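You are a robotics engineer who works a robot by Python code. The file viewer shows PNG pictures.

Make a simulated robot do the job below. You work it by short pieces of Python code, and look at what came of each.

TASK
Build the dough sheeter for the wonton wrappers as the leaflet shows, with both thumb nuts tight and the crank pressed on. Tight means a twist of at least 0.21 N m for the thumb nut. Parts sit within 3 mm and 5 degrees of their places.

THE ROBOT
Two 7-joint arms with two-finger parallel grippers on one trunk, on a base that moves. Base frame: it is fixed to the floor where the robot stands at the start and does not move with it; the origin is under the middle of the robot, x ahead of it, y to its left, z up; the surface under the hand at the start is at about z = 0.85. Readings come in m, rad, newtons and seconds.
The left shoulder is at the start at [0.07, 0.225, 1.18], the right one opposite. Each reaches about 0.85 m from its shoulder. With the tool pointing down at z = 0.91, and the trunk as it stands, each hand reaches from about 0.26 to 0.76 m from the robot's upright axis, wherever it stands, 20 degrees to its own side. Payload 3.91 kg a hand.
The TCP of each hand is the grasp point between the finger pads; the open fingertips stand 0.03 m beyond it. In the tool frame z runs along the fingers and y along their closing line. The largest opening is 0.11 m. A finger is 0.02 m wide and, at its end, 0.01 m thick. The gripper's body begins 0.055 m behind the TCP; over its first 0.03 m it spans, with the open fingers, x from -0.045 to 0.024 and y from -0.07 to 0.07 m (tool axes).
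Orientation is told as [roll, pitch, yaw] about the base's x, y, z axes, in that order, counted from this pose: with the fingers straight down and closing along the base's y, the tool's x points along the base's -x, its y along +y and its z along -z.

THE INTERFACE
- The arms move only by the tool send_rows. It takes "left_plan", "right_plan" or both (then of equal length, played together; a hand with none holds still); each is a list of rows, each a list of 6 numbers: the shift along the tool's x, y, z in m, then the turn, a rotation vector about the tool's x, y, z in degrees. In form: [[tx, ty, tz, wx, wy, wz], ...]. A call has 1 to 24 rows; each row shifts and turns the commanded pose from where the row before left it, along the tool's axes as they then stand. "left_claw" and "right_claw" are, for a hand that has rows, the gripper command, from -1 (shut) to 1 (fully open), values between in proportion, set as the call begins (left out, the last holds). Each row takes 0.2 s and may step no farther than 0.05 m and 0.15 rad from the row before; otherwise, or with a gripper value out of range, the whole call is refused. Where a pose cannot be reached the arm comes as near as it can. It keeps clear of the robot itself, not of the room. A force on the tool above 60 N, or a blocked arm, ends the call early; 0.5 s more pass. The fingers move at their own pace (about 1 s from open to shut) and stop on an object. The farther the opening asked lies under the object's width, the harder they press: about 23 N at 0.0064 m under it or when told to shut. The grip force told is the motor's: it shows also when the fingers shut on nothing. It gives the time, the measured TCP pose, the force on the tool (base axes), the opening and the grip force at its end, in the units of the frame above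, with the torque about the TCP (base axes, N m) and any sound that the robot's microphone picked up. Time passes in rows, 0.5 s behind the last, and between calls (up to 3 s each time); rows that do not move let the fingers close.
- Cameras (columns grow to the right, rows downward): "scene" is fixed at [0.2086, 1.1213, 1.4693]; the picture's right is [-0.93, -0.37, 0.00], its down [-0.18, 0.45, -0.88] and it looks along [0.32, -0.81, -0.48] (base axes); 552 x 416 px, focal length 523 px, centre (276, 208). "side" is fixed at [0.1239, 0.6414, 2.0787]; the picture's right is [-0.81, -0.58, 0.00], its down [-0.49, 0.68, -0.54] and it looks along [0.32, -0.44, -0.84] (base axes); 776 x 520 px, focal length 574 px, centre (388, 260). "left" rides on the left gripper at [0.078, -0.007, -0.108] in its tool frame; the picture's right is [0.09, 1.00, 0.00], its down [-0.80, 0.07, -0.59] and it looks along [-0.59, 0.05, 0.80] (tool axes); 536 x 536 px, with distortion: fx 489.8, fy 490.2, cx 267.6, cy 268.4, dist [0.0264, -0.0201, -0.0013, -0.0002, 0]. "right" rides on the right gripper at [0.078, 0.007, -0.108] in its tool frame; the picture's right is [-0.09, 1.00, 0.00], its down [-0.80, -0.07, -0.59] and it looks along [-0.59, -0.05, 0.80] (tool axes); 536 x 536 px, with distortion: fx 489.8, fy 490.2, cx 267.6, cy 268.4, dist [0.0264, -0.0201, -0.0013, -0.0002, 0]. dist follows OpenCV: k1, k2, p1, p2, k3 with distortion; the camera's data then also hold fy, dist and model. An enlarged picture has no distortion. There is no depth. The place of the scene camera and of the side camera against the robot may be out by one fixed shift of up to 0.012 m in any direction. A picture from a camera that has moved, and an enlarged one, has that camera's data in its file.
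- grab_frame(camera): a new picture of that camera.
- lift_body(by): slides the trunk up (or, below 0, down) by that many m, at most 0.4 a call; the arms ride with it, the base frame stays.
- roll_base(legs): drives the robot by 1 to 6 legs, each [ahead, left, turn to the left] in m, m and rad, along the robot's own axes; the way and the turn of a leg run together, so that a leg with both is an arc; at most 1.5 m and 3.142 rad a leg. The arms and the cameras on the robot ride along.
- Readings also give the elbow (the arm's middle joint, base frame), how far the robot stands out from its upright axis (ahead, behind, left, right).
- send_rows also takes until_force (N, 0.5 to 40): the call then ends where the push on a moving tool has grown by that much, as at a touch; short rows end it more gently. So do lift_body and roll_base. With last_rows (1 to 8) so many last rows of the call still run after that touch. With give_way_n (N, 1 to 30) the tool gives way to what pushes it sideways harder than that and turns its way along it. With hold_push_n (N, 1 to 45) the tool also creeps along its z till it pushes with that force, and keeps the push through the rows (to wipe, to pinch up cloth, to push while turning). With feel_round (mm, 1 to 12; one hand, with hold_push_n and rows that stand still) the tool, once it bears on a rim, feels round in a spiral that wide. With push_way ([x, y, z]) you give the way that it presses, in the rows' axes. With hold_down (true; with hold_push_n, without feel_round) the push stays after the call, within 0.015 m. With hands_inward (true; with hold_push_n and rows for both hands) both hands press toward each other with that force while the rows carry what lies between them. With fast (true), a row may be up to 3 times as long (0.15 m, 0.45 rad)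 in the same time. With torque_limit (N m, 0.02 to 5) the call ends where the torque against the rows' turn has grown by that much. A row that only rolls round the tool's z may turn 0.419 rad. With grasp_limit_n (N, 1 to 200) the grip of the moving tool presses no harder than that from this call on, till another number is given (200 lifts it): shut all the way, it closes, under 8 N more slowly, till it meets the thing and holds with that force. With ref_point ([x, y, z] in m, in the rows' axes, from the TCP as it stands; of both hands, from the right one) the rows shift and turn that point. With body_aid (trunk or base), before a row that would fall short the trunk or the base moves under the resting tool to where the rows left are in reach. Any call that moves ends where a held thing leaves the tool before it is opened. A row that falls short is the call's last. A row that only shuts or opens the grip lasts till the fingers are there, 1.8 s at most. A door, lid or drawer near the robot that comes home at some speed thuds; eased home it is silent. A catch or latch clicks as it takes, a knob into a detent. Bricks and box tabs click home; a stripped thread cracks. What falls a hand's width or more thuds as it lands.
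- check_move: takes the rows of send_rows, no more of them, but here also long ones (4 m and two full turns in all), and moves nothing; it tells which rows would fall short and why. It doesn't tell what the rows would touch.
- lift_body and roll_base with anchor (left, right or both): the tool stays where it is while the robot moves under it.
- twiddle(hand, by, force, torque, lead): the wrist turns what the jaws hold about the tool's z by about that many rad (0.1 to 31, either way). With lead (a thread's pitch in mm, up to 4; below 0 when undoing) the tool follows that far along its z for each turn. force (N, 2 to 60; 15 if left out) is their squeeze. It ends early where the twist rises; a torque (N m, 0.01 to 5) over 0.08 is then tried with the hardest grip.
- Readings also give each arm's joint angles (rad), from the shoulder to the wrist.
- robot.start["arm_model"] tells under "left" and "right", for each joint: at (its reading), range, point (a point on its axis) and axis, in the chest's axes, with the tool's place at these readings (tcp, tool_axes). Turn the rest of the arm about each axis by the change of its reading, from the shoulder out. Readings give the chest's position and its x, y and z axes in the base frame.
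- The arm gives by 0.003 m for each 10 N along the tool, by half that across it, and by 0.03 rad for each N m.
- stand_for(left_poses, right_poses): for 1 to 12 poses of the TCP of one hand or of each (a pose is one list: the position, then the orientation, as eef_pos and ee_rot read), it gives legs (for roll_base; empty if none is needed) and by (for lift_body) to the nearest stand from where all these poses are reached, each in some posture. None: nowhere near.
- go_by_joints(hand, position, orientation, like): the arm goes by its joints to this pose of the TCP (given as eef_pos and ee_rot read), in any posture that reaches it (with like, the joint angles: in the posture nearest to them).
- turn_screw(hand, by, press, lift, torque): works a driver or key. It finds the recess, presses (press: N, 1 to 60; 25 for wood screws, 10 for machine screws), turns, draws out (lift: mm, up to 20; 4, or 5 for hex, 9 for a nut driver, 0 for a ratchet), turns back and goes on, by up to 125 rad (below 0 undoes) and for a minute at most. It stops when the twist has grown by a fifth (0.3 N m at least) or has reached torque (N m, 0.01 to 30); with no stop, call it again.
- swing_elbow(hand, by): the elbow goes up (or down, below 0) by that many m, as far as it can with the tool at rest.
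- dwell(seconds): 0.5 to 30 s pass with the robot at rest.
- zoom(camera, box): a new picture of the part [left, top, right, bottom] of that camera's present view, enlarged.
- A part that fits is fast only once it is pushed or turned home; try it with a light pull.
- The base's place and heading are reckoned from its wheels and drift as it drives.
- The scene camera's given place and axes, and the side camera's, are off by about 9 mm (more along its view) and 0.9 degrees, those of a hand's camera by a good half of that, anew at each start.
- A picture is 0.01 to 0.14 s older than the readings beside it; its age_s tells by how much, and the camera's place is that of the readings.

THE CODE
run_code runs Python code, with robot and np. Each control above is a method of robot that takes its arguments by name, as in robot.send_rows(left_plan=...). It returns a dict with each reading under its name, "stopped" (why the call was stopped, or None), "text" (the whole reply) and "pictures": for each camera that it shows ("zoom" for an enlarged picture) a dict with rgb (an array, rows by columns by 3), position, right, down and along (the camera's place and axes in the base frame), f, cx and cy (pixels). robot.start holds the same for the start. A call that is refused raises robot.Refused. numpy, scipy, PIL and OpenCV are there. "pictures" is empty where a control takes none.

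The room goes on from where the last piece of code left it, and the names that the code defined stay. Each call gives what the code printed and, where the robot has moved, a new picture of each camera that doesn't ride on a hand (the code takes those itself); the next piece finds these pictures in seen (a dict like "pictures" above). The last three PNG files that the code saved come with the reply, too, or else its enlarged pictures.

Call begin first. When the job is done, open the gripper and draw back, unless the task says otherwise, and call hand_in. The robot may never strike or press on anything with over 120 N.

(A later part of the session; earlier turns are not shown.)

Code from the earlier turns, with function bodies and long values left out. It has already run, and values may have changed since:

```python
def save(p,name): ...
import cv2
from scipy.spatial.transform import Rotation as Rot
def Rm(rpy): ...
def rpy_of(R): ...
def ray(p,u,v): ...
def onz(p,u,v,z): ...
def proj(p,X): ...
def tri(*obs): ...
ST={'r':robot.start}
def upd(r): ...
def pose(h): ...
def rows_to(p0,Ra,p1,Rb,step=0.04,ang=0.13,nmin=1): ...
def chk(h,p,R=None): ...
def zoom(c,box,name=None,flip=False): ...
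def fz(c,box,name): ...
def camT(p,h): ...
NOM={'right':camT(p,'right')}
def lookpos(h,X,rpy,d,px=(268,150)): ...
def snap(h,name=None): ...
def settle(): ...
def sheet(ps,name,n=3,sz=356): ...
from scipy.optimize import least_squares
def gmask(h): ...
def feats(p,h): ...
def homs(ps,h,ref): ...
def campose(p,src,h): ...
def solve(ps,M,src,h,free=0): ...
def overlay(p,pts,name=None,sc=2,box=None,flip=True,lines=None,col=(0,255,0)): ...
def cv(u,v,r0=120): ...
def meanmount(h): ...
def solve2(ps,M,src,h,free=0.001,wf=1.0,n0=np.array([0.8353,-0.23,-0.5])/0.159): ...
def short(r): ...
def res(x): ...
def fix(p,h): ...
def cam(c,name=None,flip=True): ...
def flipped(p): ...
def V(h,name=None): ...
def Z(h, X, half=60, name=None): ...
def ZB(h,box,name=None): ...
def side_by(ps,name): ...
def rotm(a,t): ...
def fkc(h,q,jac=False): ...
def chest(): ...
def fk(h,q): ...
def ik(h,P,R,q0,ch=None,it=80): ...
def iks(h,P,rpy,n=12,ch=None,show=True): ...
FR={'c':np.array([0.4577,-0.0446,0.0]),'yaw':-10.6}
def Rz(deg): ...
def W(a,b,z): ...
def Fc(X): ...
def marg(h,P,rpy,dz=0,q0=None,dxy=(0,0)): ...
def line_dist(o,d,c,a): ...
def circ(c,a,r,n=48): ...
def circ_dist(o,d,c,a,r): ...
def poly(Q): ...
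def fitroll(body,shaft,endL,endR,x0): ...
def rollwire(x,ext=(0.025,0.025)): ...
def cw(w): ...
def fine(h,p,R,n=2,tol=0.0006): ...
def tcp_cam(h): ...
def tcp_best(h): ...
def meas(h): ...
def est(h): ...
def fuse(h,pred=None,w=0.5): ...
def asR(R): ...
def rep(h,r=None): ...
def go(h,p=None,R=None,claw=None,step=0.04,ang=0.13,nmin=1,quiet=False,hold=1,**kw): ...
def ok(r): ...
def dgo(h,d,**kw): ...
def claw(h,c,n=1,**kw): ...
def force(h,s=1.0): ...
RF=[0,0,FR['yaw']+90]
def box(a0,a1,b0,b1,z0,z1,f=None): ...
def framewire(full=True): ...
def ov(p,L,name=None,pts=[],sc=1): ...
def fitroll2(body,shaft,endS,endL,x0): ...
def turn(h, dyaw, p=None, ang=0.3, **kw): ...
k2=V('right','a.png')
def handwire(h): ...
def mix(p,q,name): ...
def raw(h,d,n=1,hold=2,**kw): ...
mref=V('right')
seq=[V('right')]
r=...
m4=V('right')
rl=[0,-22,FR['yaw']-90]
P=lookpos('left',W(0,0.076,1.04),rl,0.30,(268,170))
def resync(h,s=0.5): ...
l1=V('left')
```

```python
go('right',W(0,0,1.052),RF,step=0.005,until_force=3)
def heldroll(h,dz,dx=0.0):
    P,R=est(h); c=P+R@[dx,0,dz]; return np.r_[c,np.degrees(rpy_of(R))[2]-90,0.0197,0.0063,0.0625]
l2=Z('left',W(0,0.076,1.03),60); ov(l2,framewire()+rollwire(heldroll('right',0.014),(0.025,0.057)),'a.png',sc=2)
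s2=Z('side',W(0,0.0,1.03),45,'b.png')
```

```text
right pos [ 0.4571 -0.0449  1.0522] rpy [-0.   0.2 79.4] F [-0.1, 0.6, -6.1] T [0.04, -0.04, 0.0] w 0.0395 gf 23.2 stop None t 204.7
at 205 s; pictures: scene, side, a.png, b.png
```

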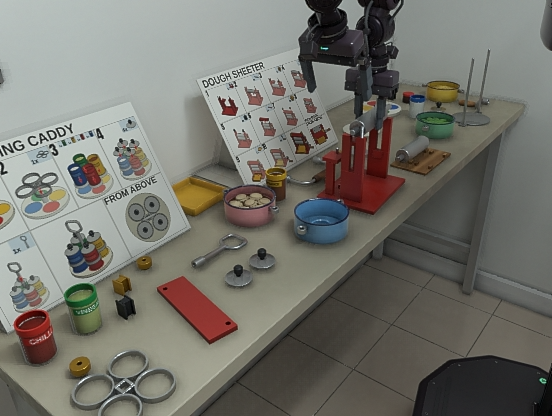

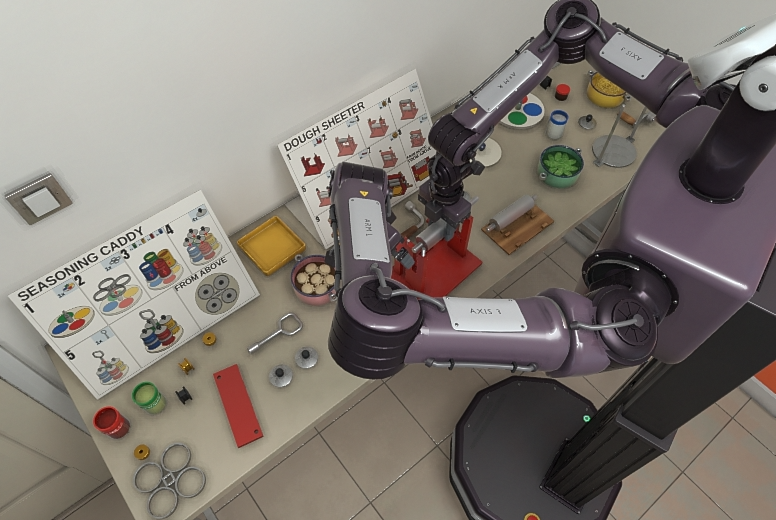

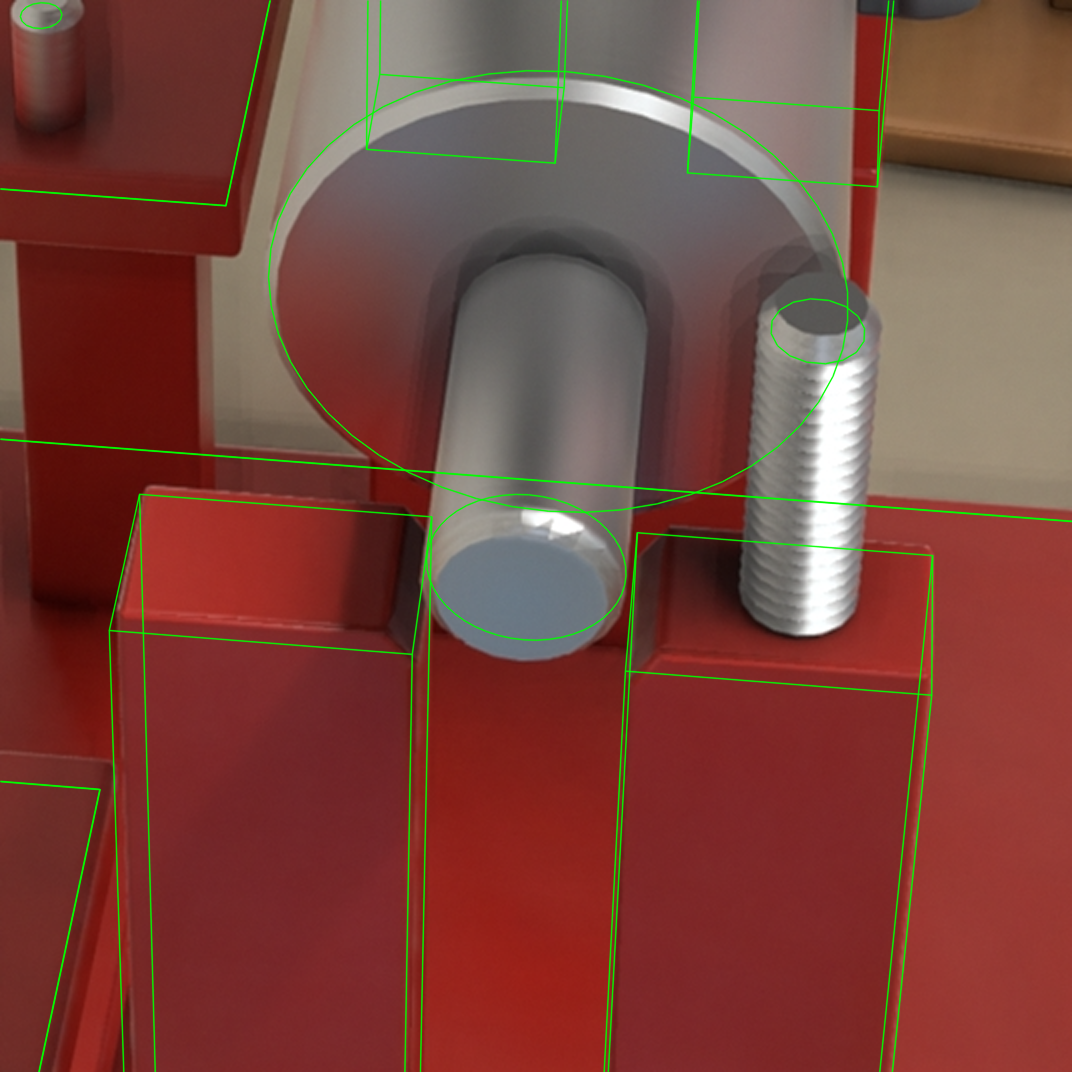

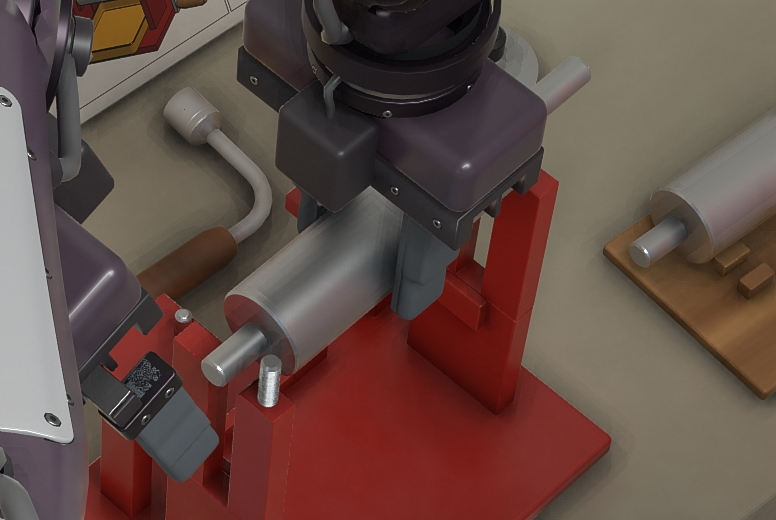

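```python
r=go('right',W(0,-0.0005,1.025),RF,step=0.002,until_force=3)
if ok(r): r=go('right',W(0,-0.0005,0.985),RF,step=0.004,until_force=3)
force('right')
l3=Z('left',W(0,0.076,0.975),70); ov(l3,framewire()+rollwire(heldroll('right',0.014),(0.025,0.057)),'a.png',sc=1)
V('right','b.png')
```

```text
right pos [ 0.4575 -0.0451  1.0255] rpy [-0.2  0.  79.5] F [-0.2, -0.3, -5.7] T [0.0, 0.0, 0.0] w 0.0395 gf 23.4 stop None t 207.9
right pos [ 0.4573 -0.0453  0.9859] rpy [ 0.  -0.2 79.5] F [0.4, -0.3, -6.7] T [0.02, 0.01, -0.01] w 0.0395 gf 23.1 stop None t 210.6
right mean F [0.45, -0.06, -5.99] T [-0.02, -0.01, -0.04] w 0.0395
at 212 s; pictures: scene, side, a.png, b.png
```

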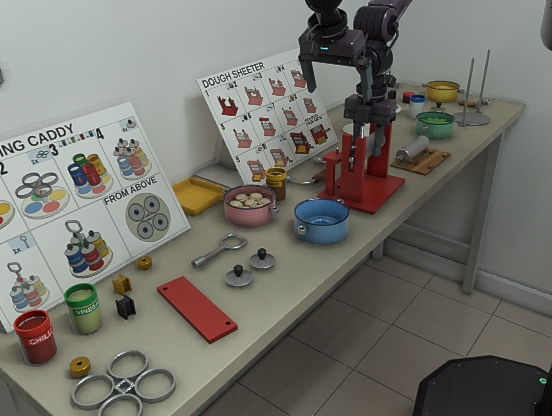

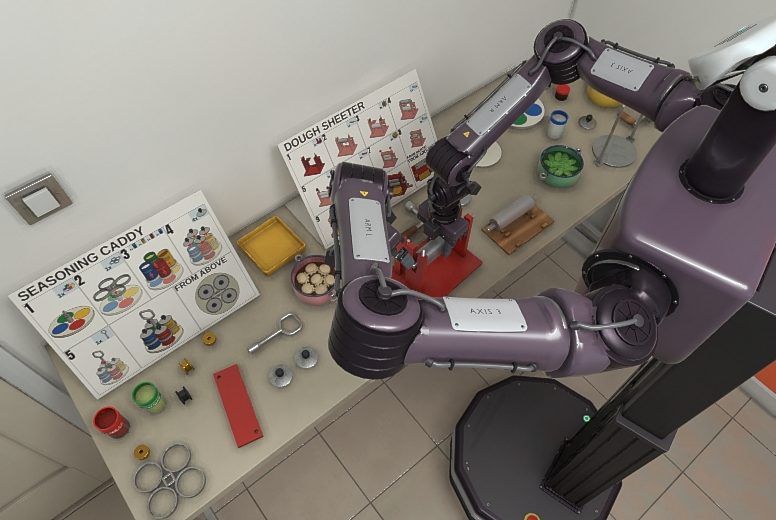

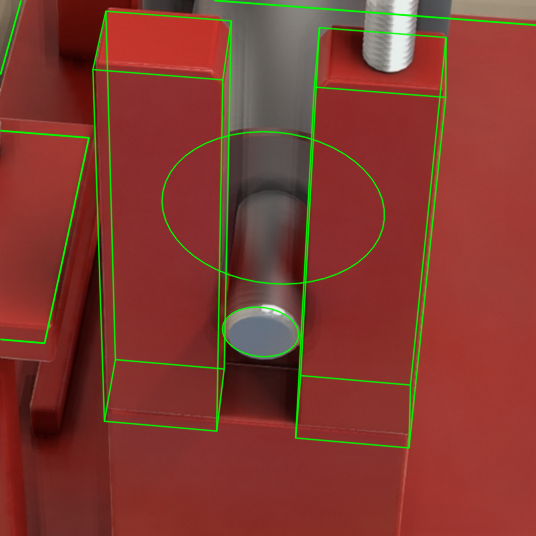

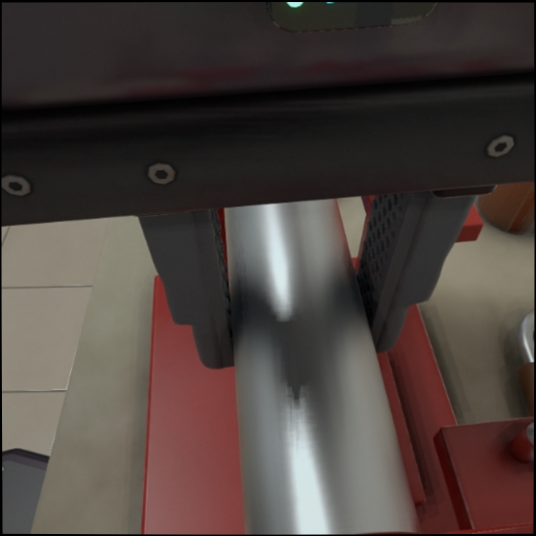

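```python
r=go('right',W(0,-0.0005,0.953),RF,step=0.002,until_force=5)
force('right'); print(Fc(est('right')[0]))
l3=Z('left',W(0,0.076,0.955),60); ov(l3,framewire(),'a.png',sc=1)
zoom('scene',[310,70,440,190],'b.png')
```

```text
right pos [ 0.4574 -0.0439  0.9597] rpy [ 0.1 -0.3 79.5] F [-0.7, 0.3, -7.0] T [0.03, -0.01, -0.01] w 0.0395 gf 23.2 stop stopped in row 16 (right hand): the force on the tool changed by as much as was asked; the commanded pose now lies on the row's line, as far along as the tool got t 215.2
   !! stopped in row 16 (right hand): the force on the tool changed by as much as was asked; the commanded pose now lies on the row's line, as far along as the tool got
right mean F [0.04, -0.03, -5.82] T [0.04, 0.0, 0.05] w 0.0395
[-0.0004  0.0007  0.9597]
at 216 s; pictures: scene, side, a.png, b.png
```

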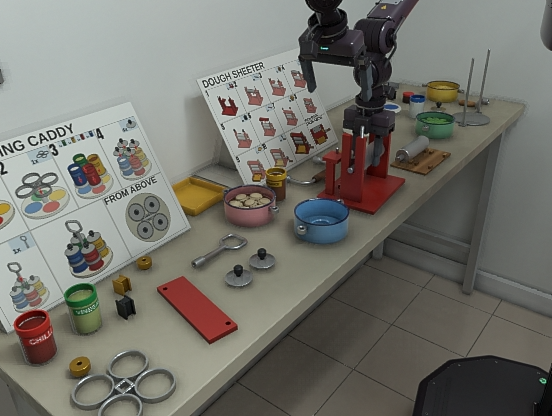

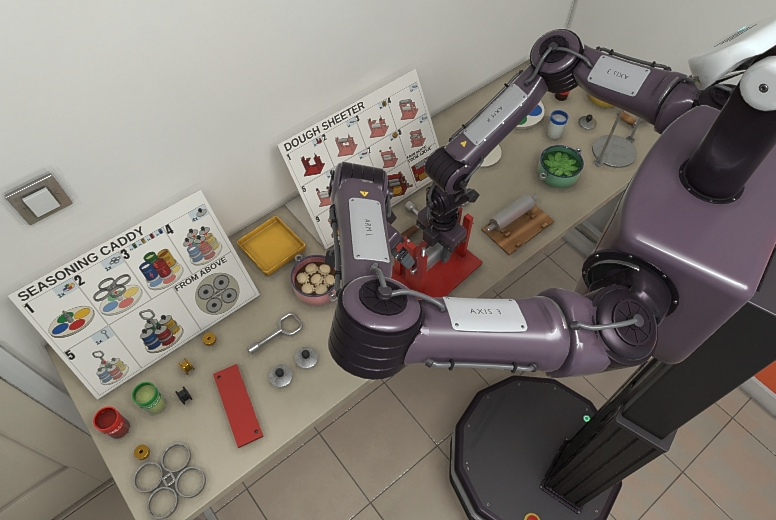

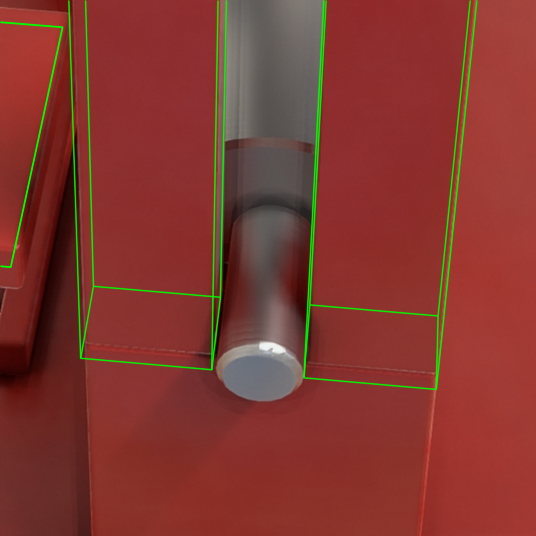

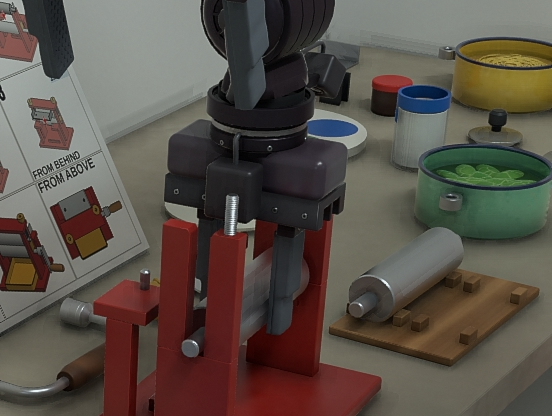

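```python
raw('right',[0,0,-0.002],2,3); rep('right')
claw('right',cw(0.056),2)
r=go('right',W(0,0,1.0),RF,step=0.008,until_force=4)
if ok(r): go('right',W(0,-0.01,1.10),RF,step=0.02)
go('left',[0.48,0.28,1.22],[0,0,-60],step=0.025)
go('right',W(0,-0.02,1.16),[0,10,FR['yaw']+90],claw=1)
n1=V('right'); ov(n1,framewire(False)+rollwire(np.r_[W(0,0,0.9455),FR['yaw'],0.0197,0.0063,0.0625],(0.025,0.057)),'a.png',sc=2)
```

```text
right pos [ 0.456  -0.0435  0.96  ] rpy [-0.  -0.3 79.5] F [1.25, -0.65, -1.56] T [-0.17, 0.0, -0.04] w 0.0395 gf 22.6 stop None t 217.3
right pos [ 0.4561 -0.0436  0.9604] rpy [ 0.1 -0.2 79.4] F [0.07, -0.19, -1.54] T [-0.01, -0.02, 0.01] w 0.0556 gf 0.0 stop None t 218.7
right pos [ 0.4575 -0.0453  0.9992] rpy [-0.1  0.1 79.4] F [-0.1, 0.5, -0.1] T [0.0, -0.01, -0.01] w 0.0556 gf 0.0 stop None t 220.7
right pos [ 0.4583 -0.0564  1.0995] rpy [-0.2  0.1 79.4] F [0.4, -0.4, 0.1] T [-0.01, 0.0, 0.01] w 0.0556 gf 0.1 stop None t 222.5
left pos [0.4794 0.2831 1.2206] rpy [  0.  -0. -60.] F [-0.2, 0.1, 0.3] T [-0.01, 0.0, 0.0] w 0.1096 gf 0.1 stop None t 224.5
right pos [ 0.4519 -0.06    1.1613] rpy [ 0.1 10.1 79.5] F [0.0, -0.1, -0.2] T [0.0, -0.03, -0.01] w 0.1094 gf 0.0 stop None t 226.0
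at 226 s; pictures: scene, side, a.png
```

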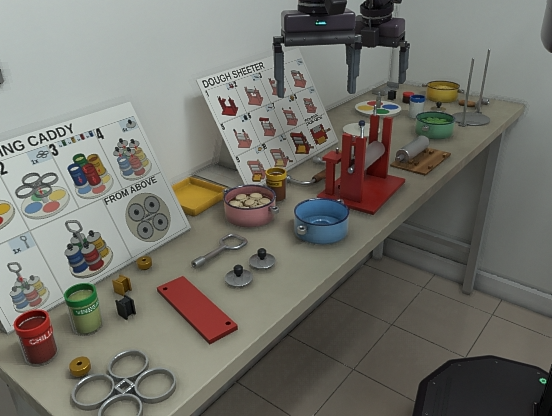

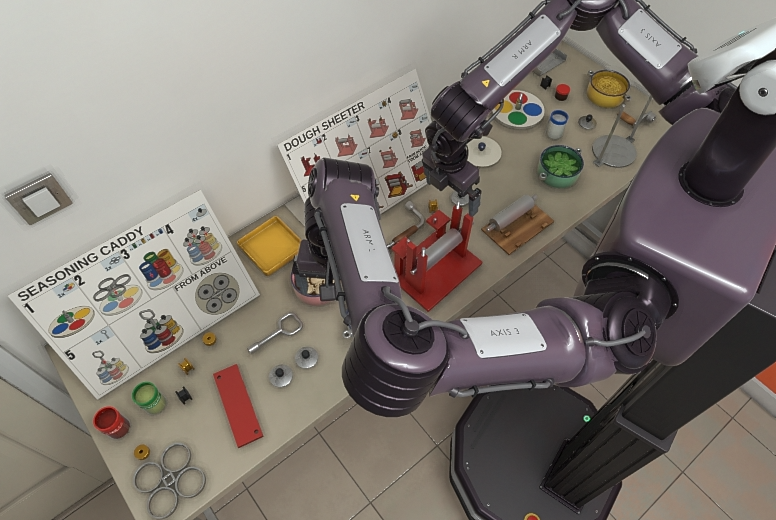

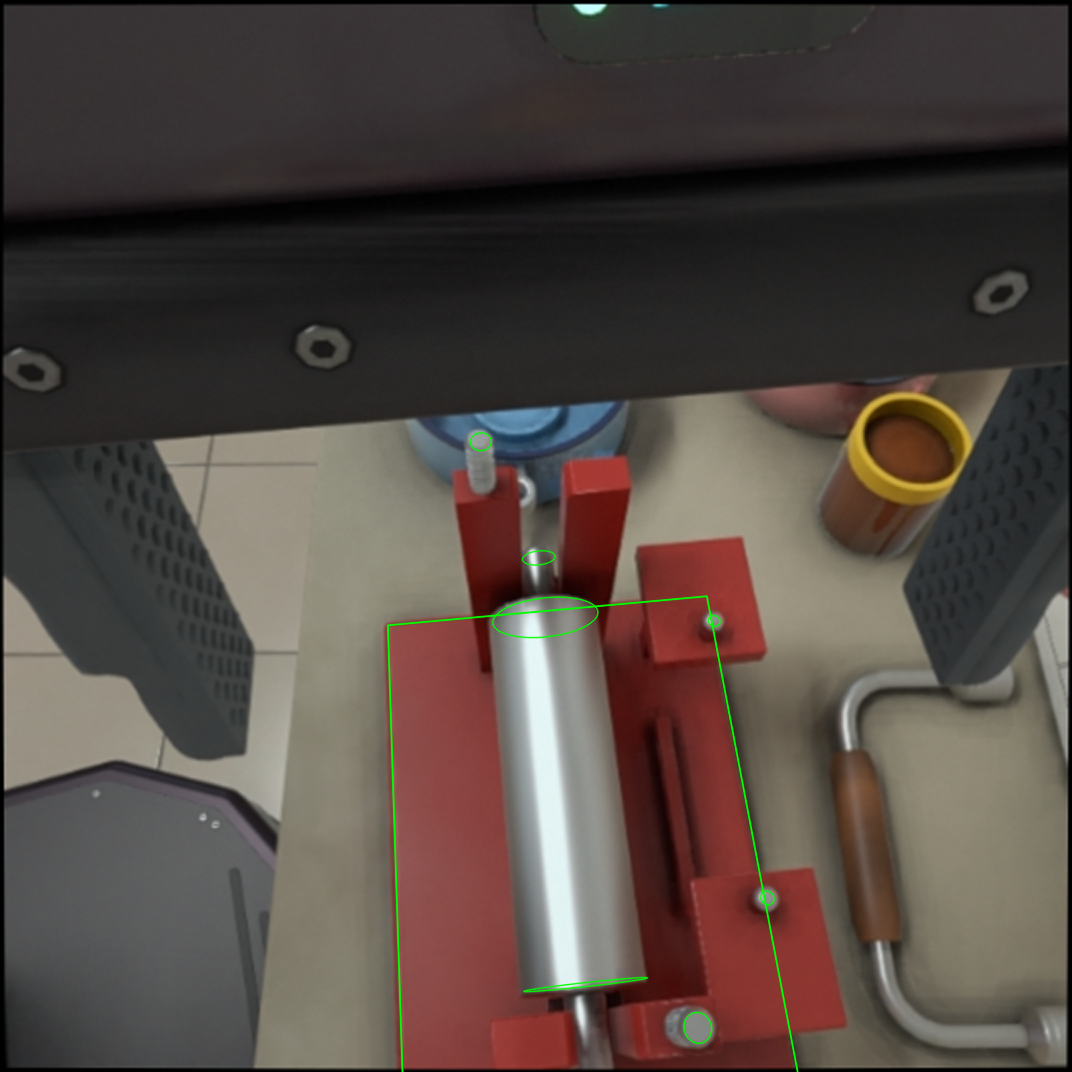

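```python
B1=onz(k2,261,258,0.875); print(B1)
go('right',W(0.02,-0.12,1.16),[0,0,FR['yaw']+90],step=0.03)
P=lookpos('right',B1,[0,0,80],0.27,(268,170)); print(P,Fc(P))
go('right',P+[0,0,0.07],[0,0,80],step=0.03); go('right',P+[0,0,0.0],[0,0,80],step=0.02)
q1=Z('right',B1,50,'a.png')
P=lookpos('right',B1,[0,5,135],0.24,(268,170)); print(P,Fc(P))
go('right',P,[0,5,135],step=0.02,ang=0.1)
q2=Z('right',B1,55,'b.png')
```

```text
[ 0.566  -0.2023  0.875 ]
right pos [ 0.4568 -0.1705  1.1589] rpy [ 0.3 -0.1 79.7] F [0.1, 0.8, -0.4] T [0.0, -0.02, -0.03] w 0.1094 gf 0.0 stop None t 227.4
[ 0.557  -0.2373  1.0115] [ 0.133  -0.1712  1.0115]
right pos [ 0.5564 -0.2373  1.0815] rpy [-0.3 -0.1 79.8] F [1.2, -0.4, -0.1] T [0.03, -0.02, -0.02] w 0.1094 gf 0.1 stop None t 229.1
right pos [ 0.5585 -0.2361  1.0097] rpy [ 0.2  0.2 80.2] F [-0.2, 0.6, 0.3] T [0.02, -0.07, -0.01] w 0.1094 gf 0.1 stop None t 231.3
[ 0.5745 -0.2133  0.986 ] [ 0.1458 -0.1443  0.986 ]
right pos [ 0.574  -0.2134  0.9864] rpy [ -0.1   5.2 135. ] F [0.4, 0.5, 1.0] T [-0.01, -0.02, 0.02] w 0.1094 gf 0.0 stop None t 233.6
at 234 s; pictures: scene, side, a.png, b.png
```

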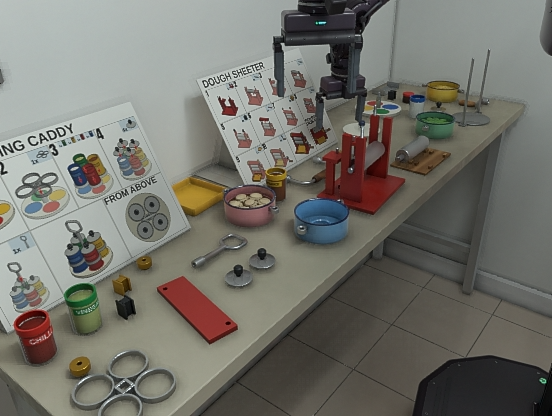

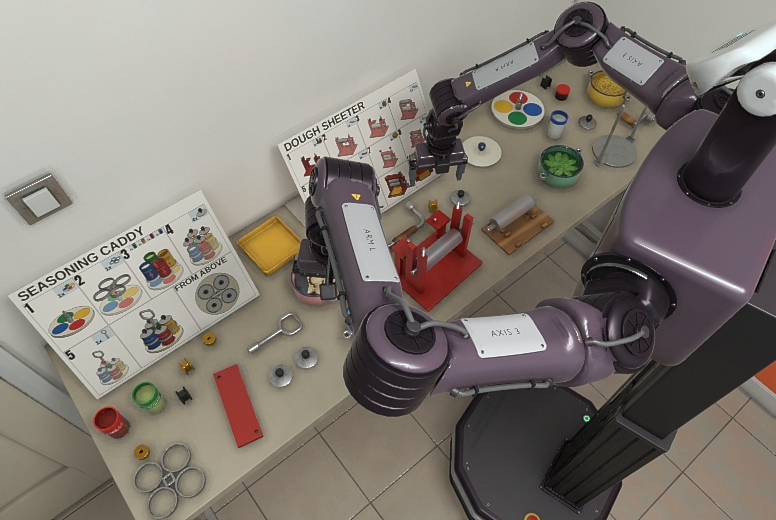

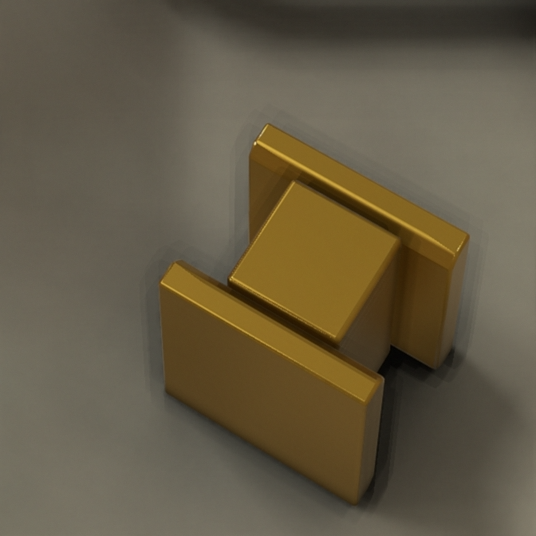

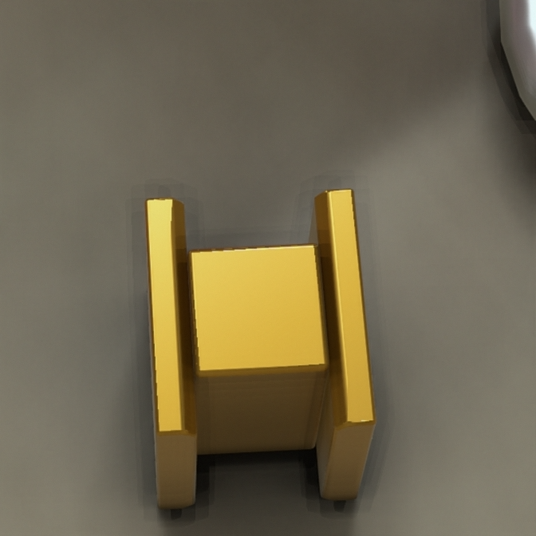

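```python
pts=[tri((q1,*a),(q2,*b)) for a,b in [((160,284),(146,200)),((367,402),(158,432)),((469,237),(373,421)),((268,124),(353,190)),((358,505),(157,507)),((229,280),(191,252)),((338,340),(199,372)),((401,240),(326,365)),((295,181),(315,245))]]
for X,e in pts: print(X,round(e[0]*1000,2))
Q=np.array([p[0] for p in pts]); cB=Q[:4].mean(0); d=(Q[0]-Q[1]+Q[3]-Q[2])/2; e=(Q[3]-Q[0]+Q[2]-Q[1])/2
print(cB,Q[5:].mean(0),np.linalg.norm(d),np.linalg.norm(e),np.degrees(np.arctan2(d[1],d[0])),np.degrees(np.arctan2(e[1],e[0]))+90,np.linalg.norm(Q[5]-Q[6]),np.linalg.norm(Q[6]-Q[7]))
```

```text
[ 0.5547 -0.2066  0.8852] 0.59
[ 0.5702 -0.2236  0.886 ] 0.52
[ 0.5849 -0.2102  0.8857] 0.45
[ 0.5697 -0.193   0.885 ] 0.6
[ 0.5702 -0.224   0.8596] 0.43
[ 0.5613 -0.2078  0.8846] 0.58
[ 0.5695 -0.2168  0.8854] 0.48
[ 0.5784 -0.2089  0.886 ] 0.47
[ 0.5704 -0.2     0.8857] 0.58
[ 0.5699 -0.2084  0.8855] [ 0.5699 -0.2084  0.8854] 0.023014762210068967 0.020104526692550855 131.7979266612343 132.33640906146405 0.012152354824141716 0.011912787840861866
at 234 s; pictures: none, as the robot has not moved
```

```python
def blockwire(c,yaw,H=0.028):
    f=lambda a,b,z:np.array(c)+Rz(yaw)@np.array([a,b,z])
    return box(-0.012,0.012,0.007,0.0102,0,-H,f)+box(-0.012,0.012,-0.007,-0.0102,0,-H,f)
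RB=[0,0,132.1]
go('right',cB+[0,0,0.05],RB,claw=cw(0.032),step=0.015); go('right',cB+[0,0,0.04],RB,step=0.005)
q3=Z('right',cB,90); ov(q3,blockwire(cB,132.1),'a.png')
```

```text
right pos [ 0.5695 -0.2074  0.9358] rpy [ -0.1   0.  132. ] F [0.3, 0.7, 0.4] T [-0.02, 0.02, -0.02] w 0.0326 gf 0.0 stop None t 235.1
right pos [ 0.5701 -0.2079  0.9263] rpy [ -0.1   0.1 132. ] F [-0.3, 0.1, 0.4] T [0.01, 0.0, 0.0] w 0.0326 gf 0.0 stop None t 236.1
at 236 s; pictures: scene, side, a.png
```

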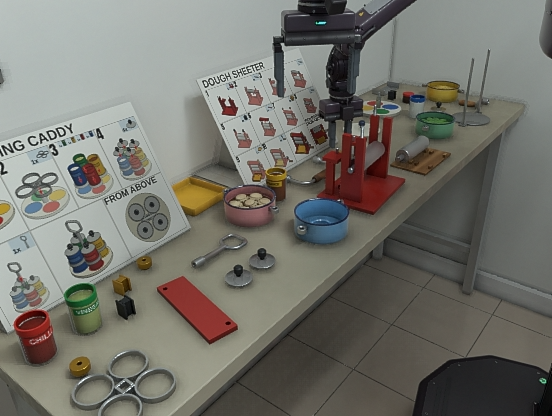

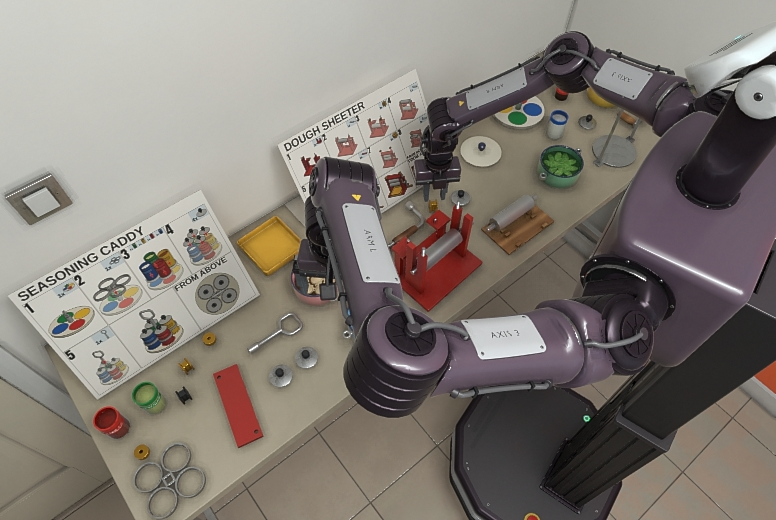

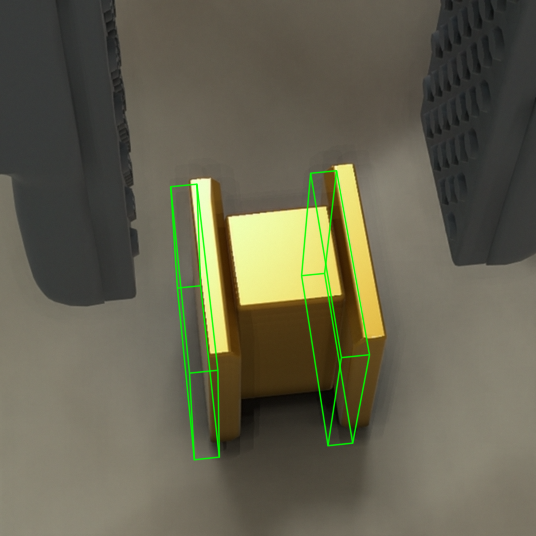

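```python
def gray(p): return cv2.cvtColor(np.asarray(p['rgb']).astype(np.uint8),cv2.COLOR_RGB2GRAY).astype(np.float32)
log=[]
for i in range(10):
    s=0.002*(-1)**i
    r=upd(robot.send_rows(right_plan=[[0,0,-0.002,0,0,0],[0,0,0.002,0,0,0],[0]*6]))
    p=V('right'); g=gray(p)[360:480,250:370]
    if i==0: g0=g
    sh,_=cv2.phaseCorrelate(g0,g,cv2.createHanningWindow(g.shape[::-1],cv2.CV_32F))
    Pc,Rc=tcp_cam('right')
    log.append(np.r_[np.array(r['right_eef_pos'])*1000,Pc*1000,np.array(sh)/2.8,np.degrees(r['right_ee_rot']),np.degrees(rpy_of(Rc))])
log=np.array(log); print((log-log.mean(0)).round(2)); print(log.mean(0).round(2)); print(log.std(0).round(2))
```

```text
[[ 0.35 -0.3  -0.18  0.7   0.17  0.5  -0.26 -0.18  0.    0.   -0.    0.    0.   -0.01]
 [-0.05 -0.5   0.12  0.21 -0.12  0.8   0.23  0.04  0.    0.   -0.    0.    0.   -0.03]
 [-0.15 -0.3  -0.08  0.14  0.17  0.49  0.19 -0.05  0.    0.   -0.   -0.01  0.01 -0.02]
 [ 0.25 -0.1   0.22  0.48  0.38  0.82 -0.27  0.05  0.    0.   -0.    0.01 -0.01 -0.01]
 [ 0.35 -0.5  -0.28  0.67 -0.15  0.32 -0.07 -0.55  0.    0.   -0.    0.02 -0.01 -0.01]
 [ 0.25 -0.5  -0.38  0.55 -0.03  0.23 -0.04 -0.55  0.    0.   -0.    0.02 -0.02 -0.  ]
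 [-0.25 -0.7  -0.18  0.09 -0.23  0.42  0.37 -0.24  0.    0.   -0.    0.01 -0.01 -0.02]
 [-0.25  1.6  -0.28 -1.02 -0.13 -0.92 -0.22  0.59  0.    0.   -0.   -0.    0.03  0.05]
 [-0.15  1.1   0.22 -1.14  0.02 -1.44 -0.21  0.27  0.    0.   -0.   -0.03 -0.03  0.03]
 [-0.35  0.2   0.82 -0.68 -0.06 -1.21  0.29  0.62  0.    0.   -0.   -0.03  0.02  0.03]]
[ 569.75 -208.8   925.58  570.   -206.72  927.62    0.26    0.18   -0.17    0.11  131.95   -0.1     0.06  131.94]
[0.26 0.72 0.34 0.66 0.18 0.81 0.23 0.39 0.   0.   0.   0.02 0.02 0.03]
at 244 s; pictures: scene, side
```

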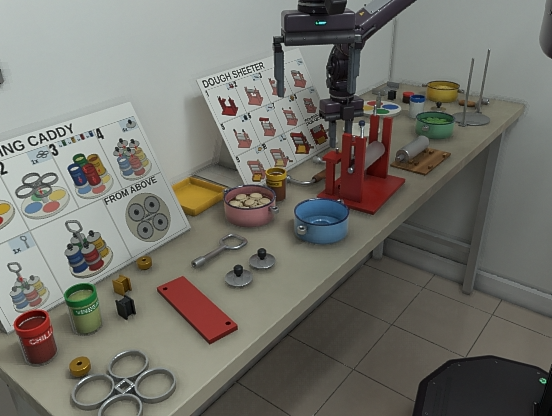

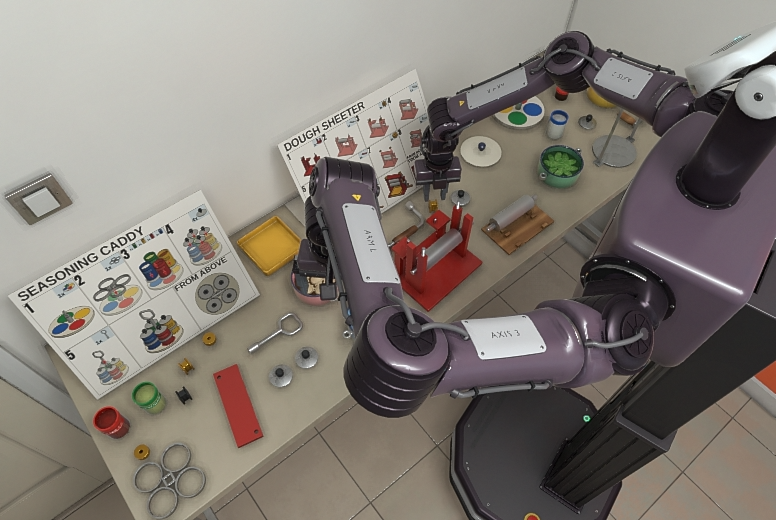

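```python
def tool_of(p):
    C,o=p['raw']; Cn,tn=NOM[p['h']]; R=C@Cn.T; return o-R@tn,R
def intool(p,X):
    P,R=tool_of(p); return R.T@(np.array(X)-P)
def tmove(h,t,w=(0,0,0),n=1,hold=2,quiet=False,**kw):
    P,R=est(h); t=np.array(t,float); w=np.array(w,float)
    R1=R@Rot.from_rotvec(np.radians(w)).as_matrix()
    rows=rows_to(P,R,P+R@t,R1,1,1,n)+[[0]*6]*hold
    r=upd(robot.send_rows(**{h+'_plan':rows},**kw)); fuse(h,(P+R@t,R1) if ok(r) else None)
    if not quiet or not ok(r): rep(h,r)
    return r
def pnp(p,uv,Xm,x0,zprior=None):
    # level object: fit x,y,z,yaw
    def res(x):
        rr=np.concatenate([proj(p,x[:3]+Rz(x[3])@np.array(m))-u for u,m in zip(np.array(uv,float),Xm)])
        return np.r_[rr,(x[2]-zprior[0])/zprior[1]] if zprior else rr
    s=least_squares(res,x0,x_scale=[.001,.001,.001,1]); return s.x,s.fun
BM=[(0.0116,0.0101,0),(-0.0116,0.0101,0),(-0.0116,-0.0101,0),(0.0116,-0.0101,0)]
x,f=pnp(q3,[(191,179),(213,353),(385,336),(352,165)],BM,np.r_[cB,132]); print(x,f.round(1),intool(q3,x[:3]))
x,f=pnp(q3,[(191,179),(213,353),(385,336),(352,165)],BM,np.r_[cB,132],(0.8858,0.0003)); print(x,f.round(1),intool(q3,x[:3]),np.degrees(rpy_of(tool_of(q3)[1])),tool_of(q3)[0])
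```

```text
[  0.5698  -0.2041   0.8817 132.2901] [ 1.2  0.7 -0.8  0.7 -0.3 -0.4 -0.1 -1.1] [-0.0023 -0.001   0.0465]
[  0.5707  -0.2055   0.8851 132.2824] [-0.7 -1.2 -2.4  2.5  1.9  1.1  1.3 -3.3 -2.4] [-0.0007 -0.0007  0.0432] [ -0.0697   0.0628 131.9332] [ 0.5706 -0.2065  0.9282]
at 244 s; pictures: none, as the robot has not moved
```

```python
tmove('right',[-0.001,-0.0007,0.03],n=6,until_force=3)
r=tmove('right',[0,0,0.016],n=16,until_force=2.5)
force('right'); print(pose('right')[0],tcp_cam('right')[0])
q4=V('right','a.png')
```

```text
right pos [ 0.5692 -0.2062  0.8959] rpy [ -0.1   0.1 131.9] F [0.11, -0.34, 0.16] T [0.0, 0.03, 0.04] w 0.0326 gf 0.1 stop None t 246.1
right pos [ 0.569  -0.2062  0.8802] rpy [ -0.1   0.1 132. ] F [0.57, 0.01, 0.93] T [-0.03, 0.01, -0.01] w 0.0324 gf 0.0 stop None t 250.3
right mean F [0.84, 0.11, 1.24] T [-0.02, 0.06, 0.05] w 0.0324
[ 0.5681 -0.2069  0.8798] [ 0.5693 -0.2056  0.8811]
at 251 s; pictures: scene, side, a.png
```

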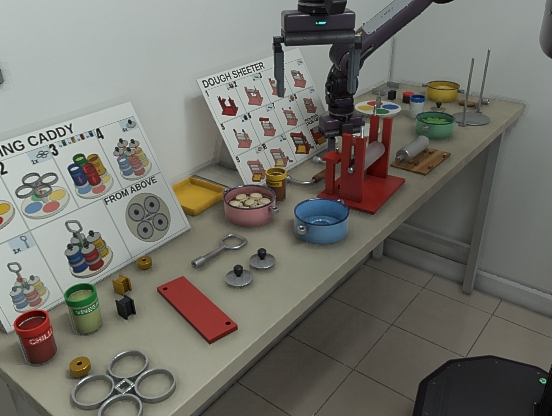

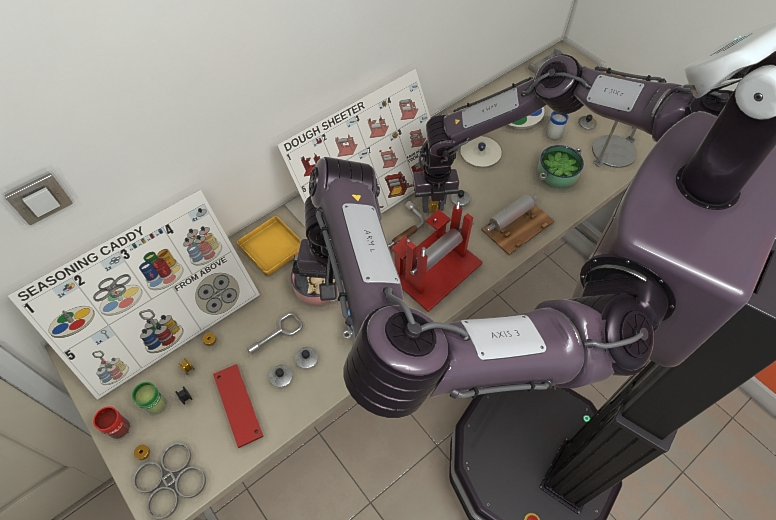

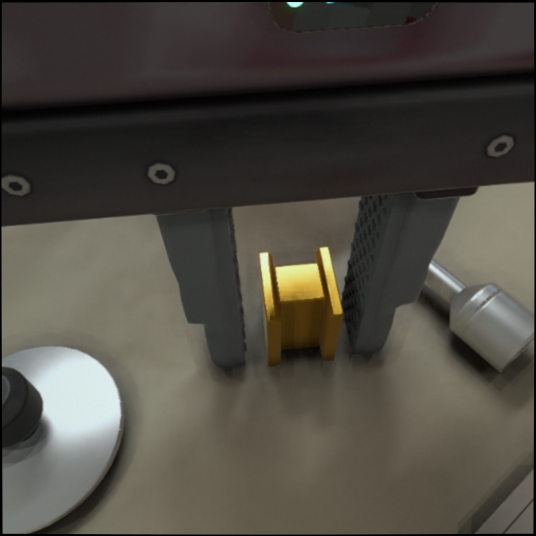

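```python
q5=ZB('right',[235,240,365,370],'a.png')
tmove('right',[0,0,-0.003],n=2)
```

```text
right pos [ 0.5688 -0.2065  0.8825] rpy [ -0.1   0.1 131.9] F [-0.31, 0.12, 0.04] T [0.0, 0.0, 0.02] w 0.0328 gf 0.0 stop None t 252.2
at 252 s; pictures: scene, side, a.png
```

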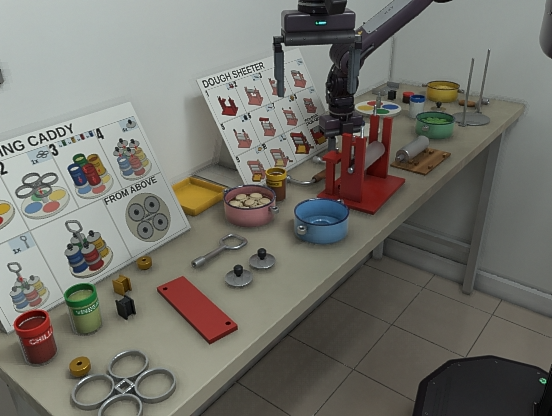

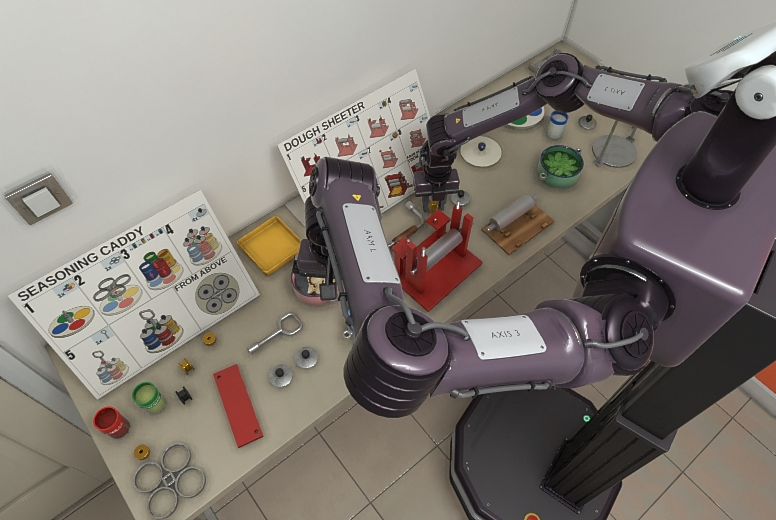

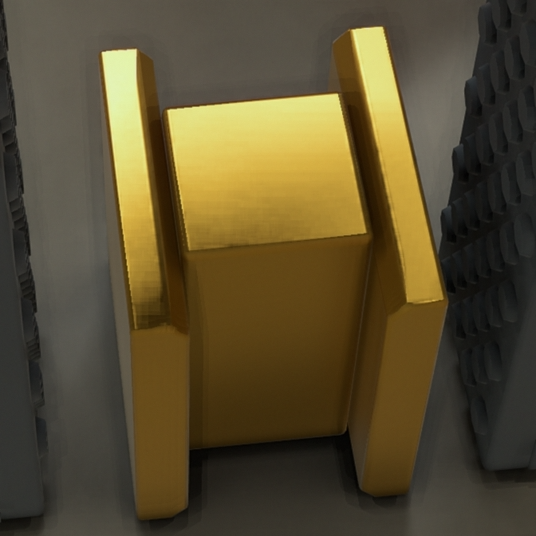

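```python
def toolpic(p):
    # picture expressed in the tool frame
    P,R=tool_of(p); q=dict(p); q['position']=R.T@(p['position']-P)
    for k in('right','down','along'): q[k]=R.T@p[k]
    return q
t5=toolpic(q5)
def res(x):
    cx,cy,yaw,hl,hw,H=x; f=lambda a,b,z:np.array([cx,cy,0.030])+Rz(yaw)@np.array([a,b,z])
    return np.concatenate([proj(t5,f(*m))-u for m,u in [((-hl,hw,-H),(100,50)),((hl,hw,-H),(131,331)),((hl,-hw,-H),(447,301)),((-hl,-hw,-H),(385,26)),((hl,hw,0),(137,522)),((hl,-hw,0),(411,494))]])
s=least_squares(res,[0,0,0,0.012,0.01,0.028],x_scale=[.001,.001,1,.001,.001,.001]); print(s.x,s.fun.round(1))
```

```text
[-0.0012 -0.0005 -0.1302  0.0118  0.0105  0.0286] [-1.   0.7  0.1  0.4  1.2  0.2  1.2 -0.8  0.9 -0.8 -2.7  0.2]
at 252 s; pictures: none, as the robot has not moved
```

```python
TZ=0.8505
tmove('right',[-0.0012,-0.0005,-0.0155],n=4)
claw('right',-1,1,grasp_limit_n=15)
tmove('right',[0,0,-0.02],n=4)
q6=ZB('right',[220,290,380,450],'a.png')
```

```text
right pos [ 0.5675 -0.2058  0.8988] rpy [ -0.1   0.1 132. ] F [-0.22, -0.15, 0.2] T [-0.01, 0.01, 0.02] w 0.0328 gf 0.1 stop None t 253.5
right pos [ 0.5674 -0.2062  0.8986] rpy [ -0.    0.  131.9] F [0.19, 0.07, 0.12] T [-0.01, -0.01, 0.01] w 0.0209 gf 13.7 stop None t 254.6
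right pos [ 0.5679 -0.2061  0.9185] rpy [  0.1   0.  131.9] F [0.16, -0.17, -1.19] T [0.0, 0.0, 0.0] w 0.0205 gf 13.4 stop None t 255.9
at 256 s; pictures: scene, side, a.png
```

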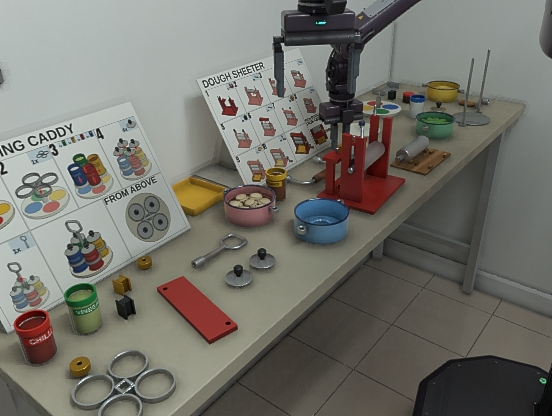

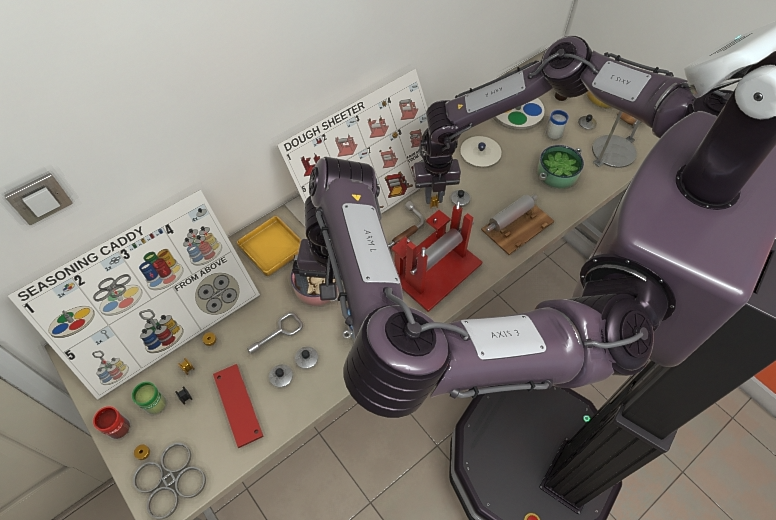

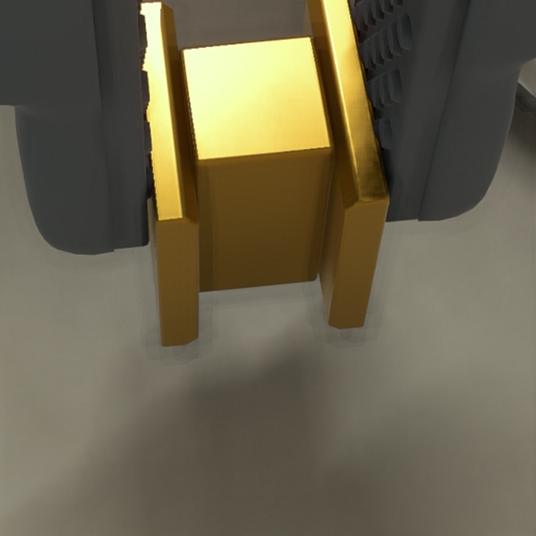

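```python
def heldblock(p,zt=0.0199,H=0.0286,dx=0,dy=0):
    P,R=tool_of(p); f=lambda x,y,z:P+R@np.array([x+dx,y+dy,z])
    return box(-0.0118,0.0118,0.0072,0.0105,zt,zt+H,f)+box(-0.0118,0.0118,-0.0072,-0.0105,zt,zt+H,f)
ov(q6,heldblock(q6),'b.png')
RK=[0,0,FR['yaw']+180]
dgo('right',[-0.01,0,0.205],step=0.015)
go('right',W(0,-0.0763,1.125),RK,step=0.015,ang=0.06)
go('right',W(0,-0.0763,1.09),RK,step=0.008); go('right',W(0,-0.0763,1.080),RK,step=0.004,until_force=2.5)
q7=ZB('right',[210,310,400,500]); ov(q7,framewire(),'a.png',sc=2)
```

```text
right pos [ 0.5577 -0.2068  1.1238] rpy [  0.1  -0.  131.9] F [0.6, 0.9, -0.9] T [-0.02, 0.01, 0.01] w 0.0205 gf 13.5 stop None t 259.2
right pos [ 0.4416 -0.121   1.1251] rpy [ -0.1  -0.1 169.4] F [0.8, -0.7, -0.8] T [-0.01, 0.03, 0.0] w 0.0205 gf 12.8 stop None t 262.0
right pos [ 0.4443 -0.1196  1.0901] rpy [ -0.1  -0.1 169.4] F [-0.3, 1.0, -0.8] T [0.04, 0.03, 0.01] w 0.0205 gf 13.7 stop None t 263.3
right pos [ 0.4438 -0.1198  1.0801] rpy [ -0.1  -0.2 169.4] F [-0.3, 0.5, -1.3] T [0.0, 0.01, 0.01] w 0.0205 gf 13.1 stop None t 264.2
at 264 s; pictures: scene, side, b.png, a.png
```

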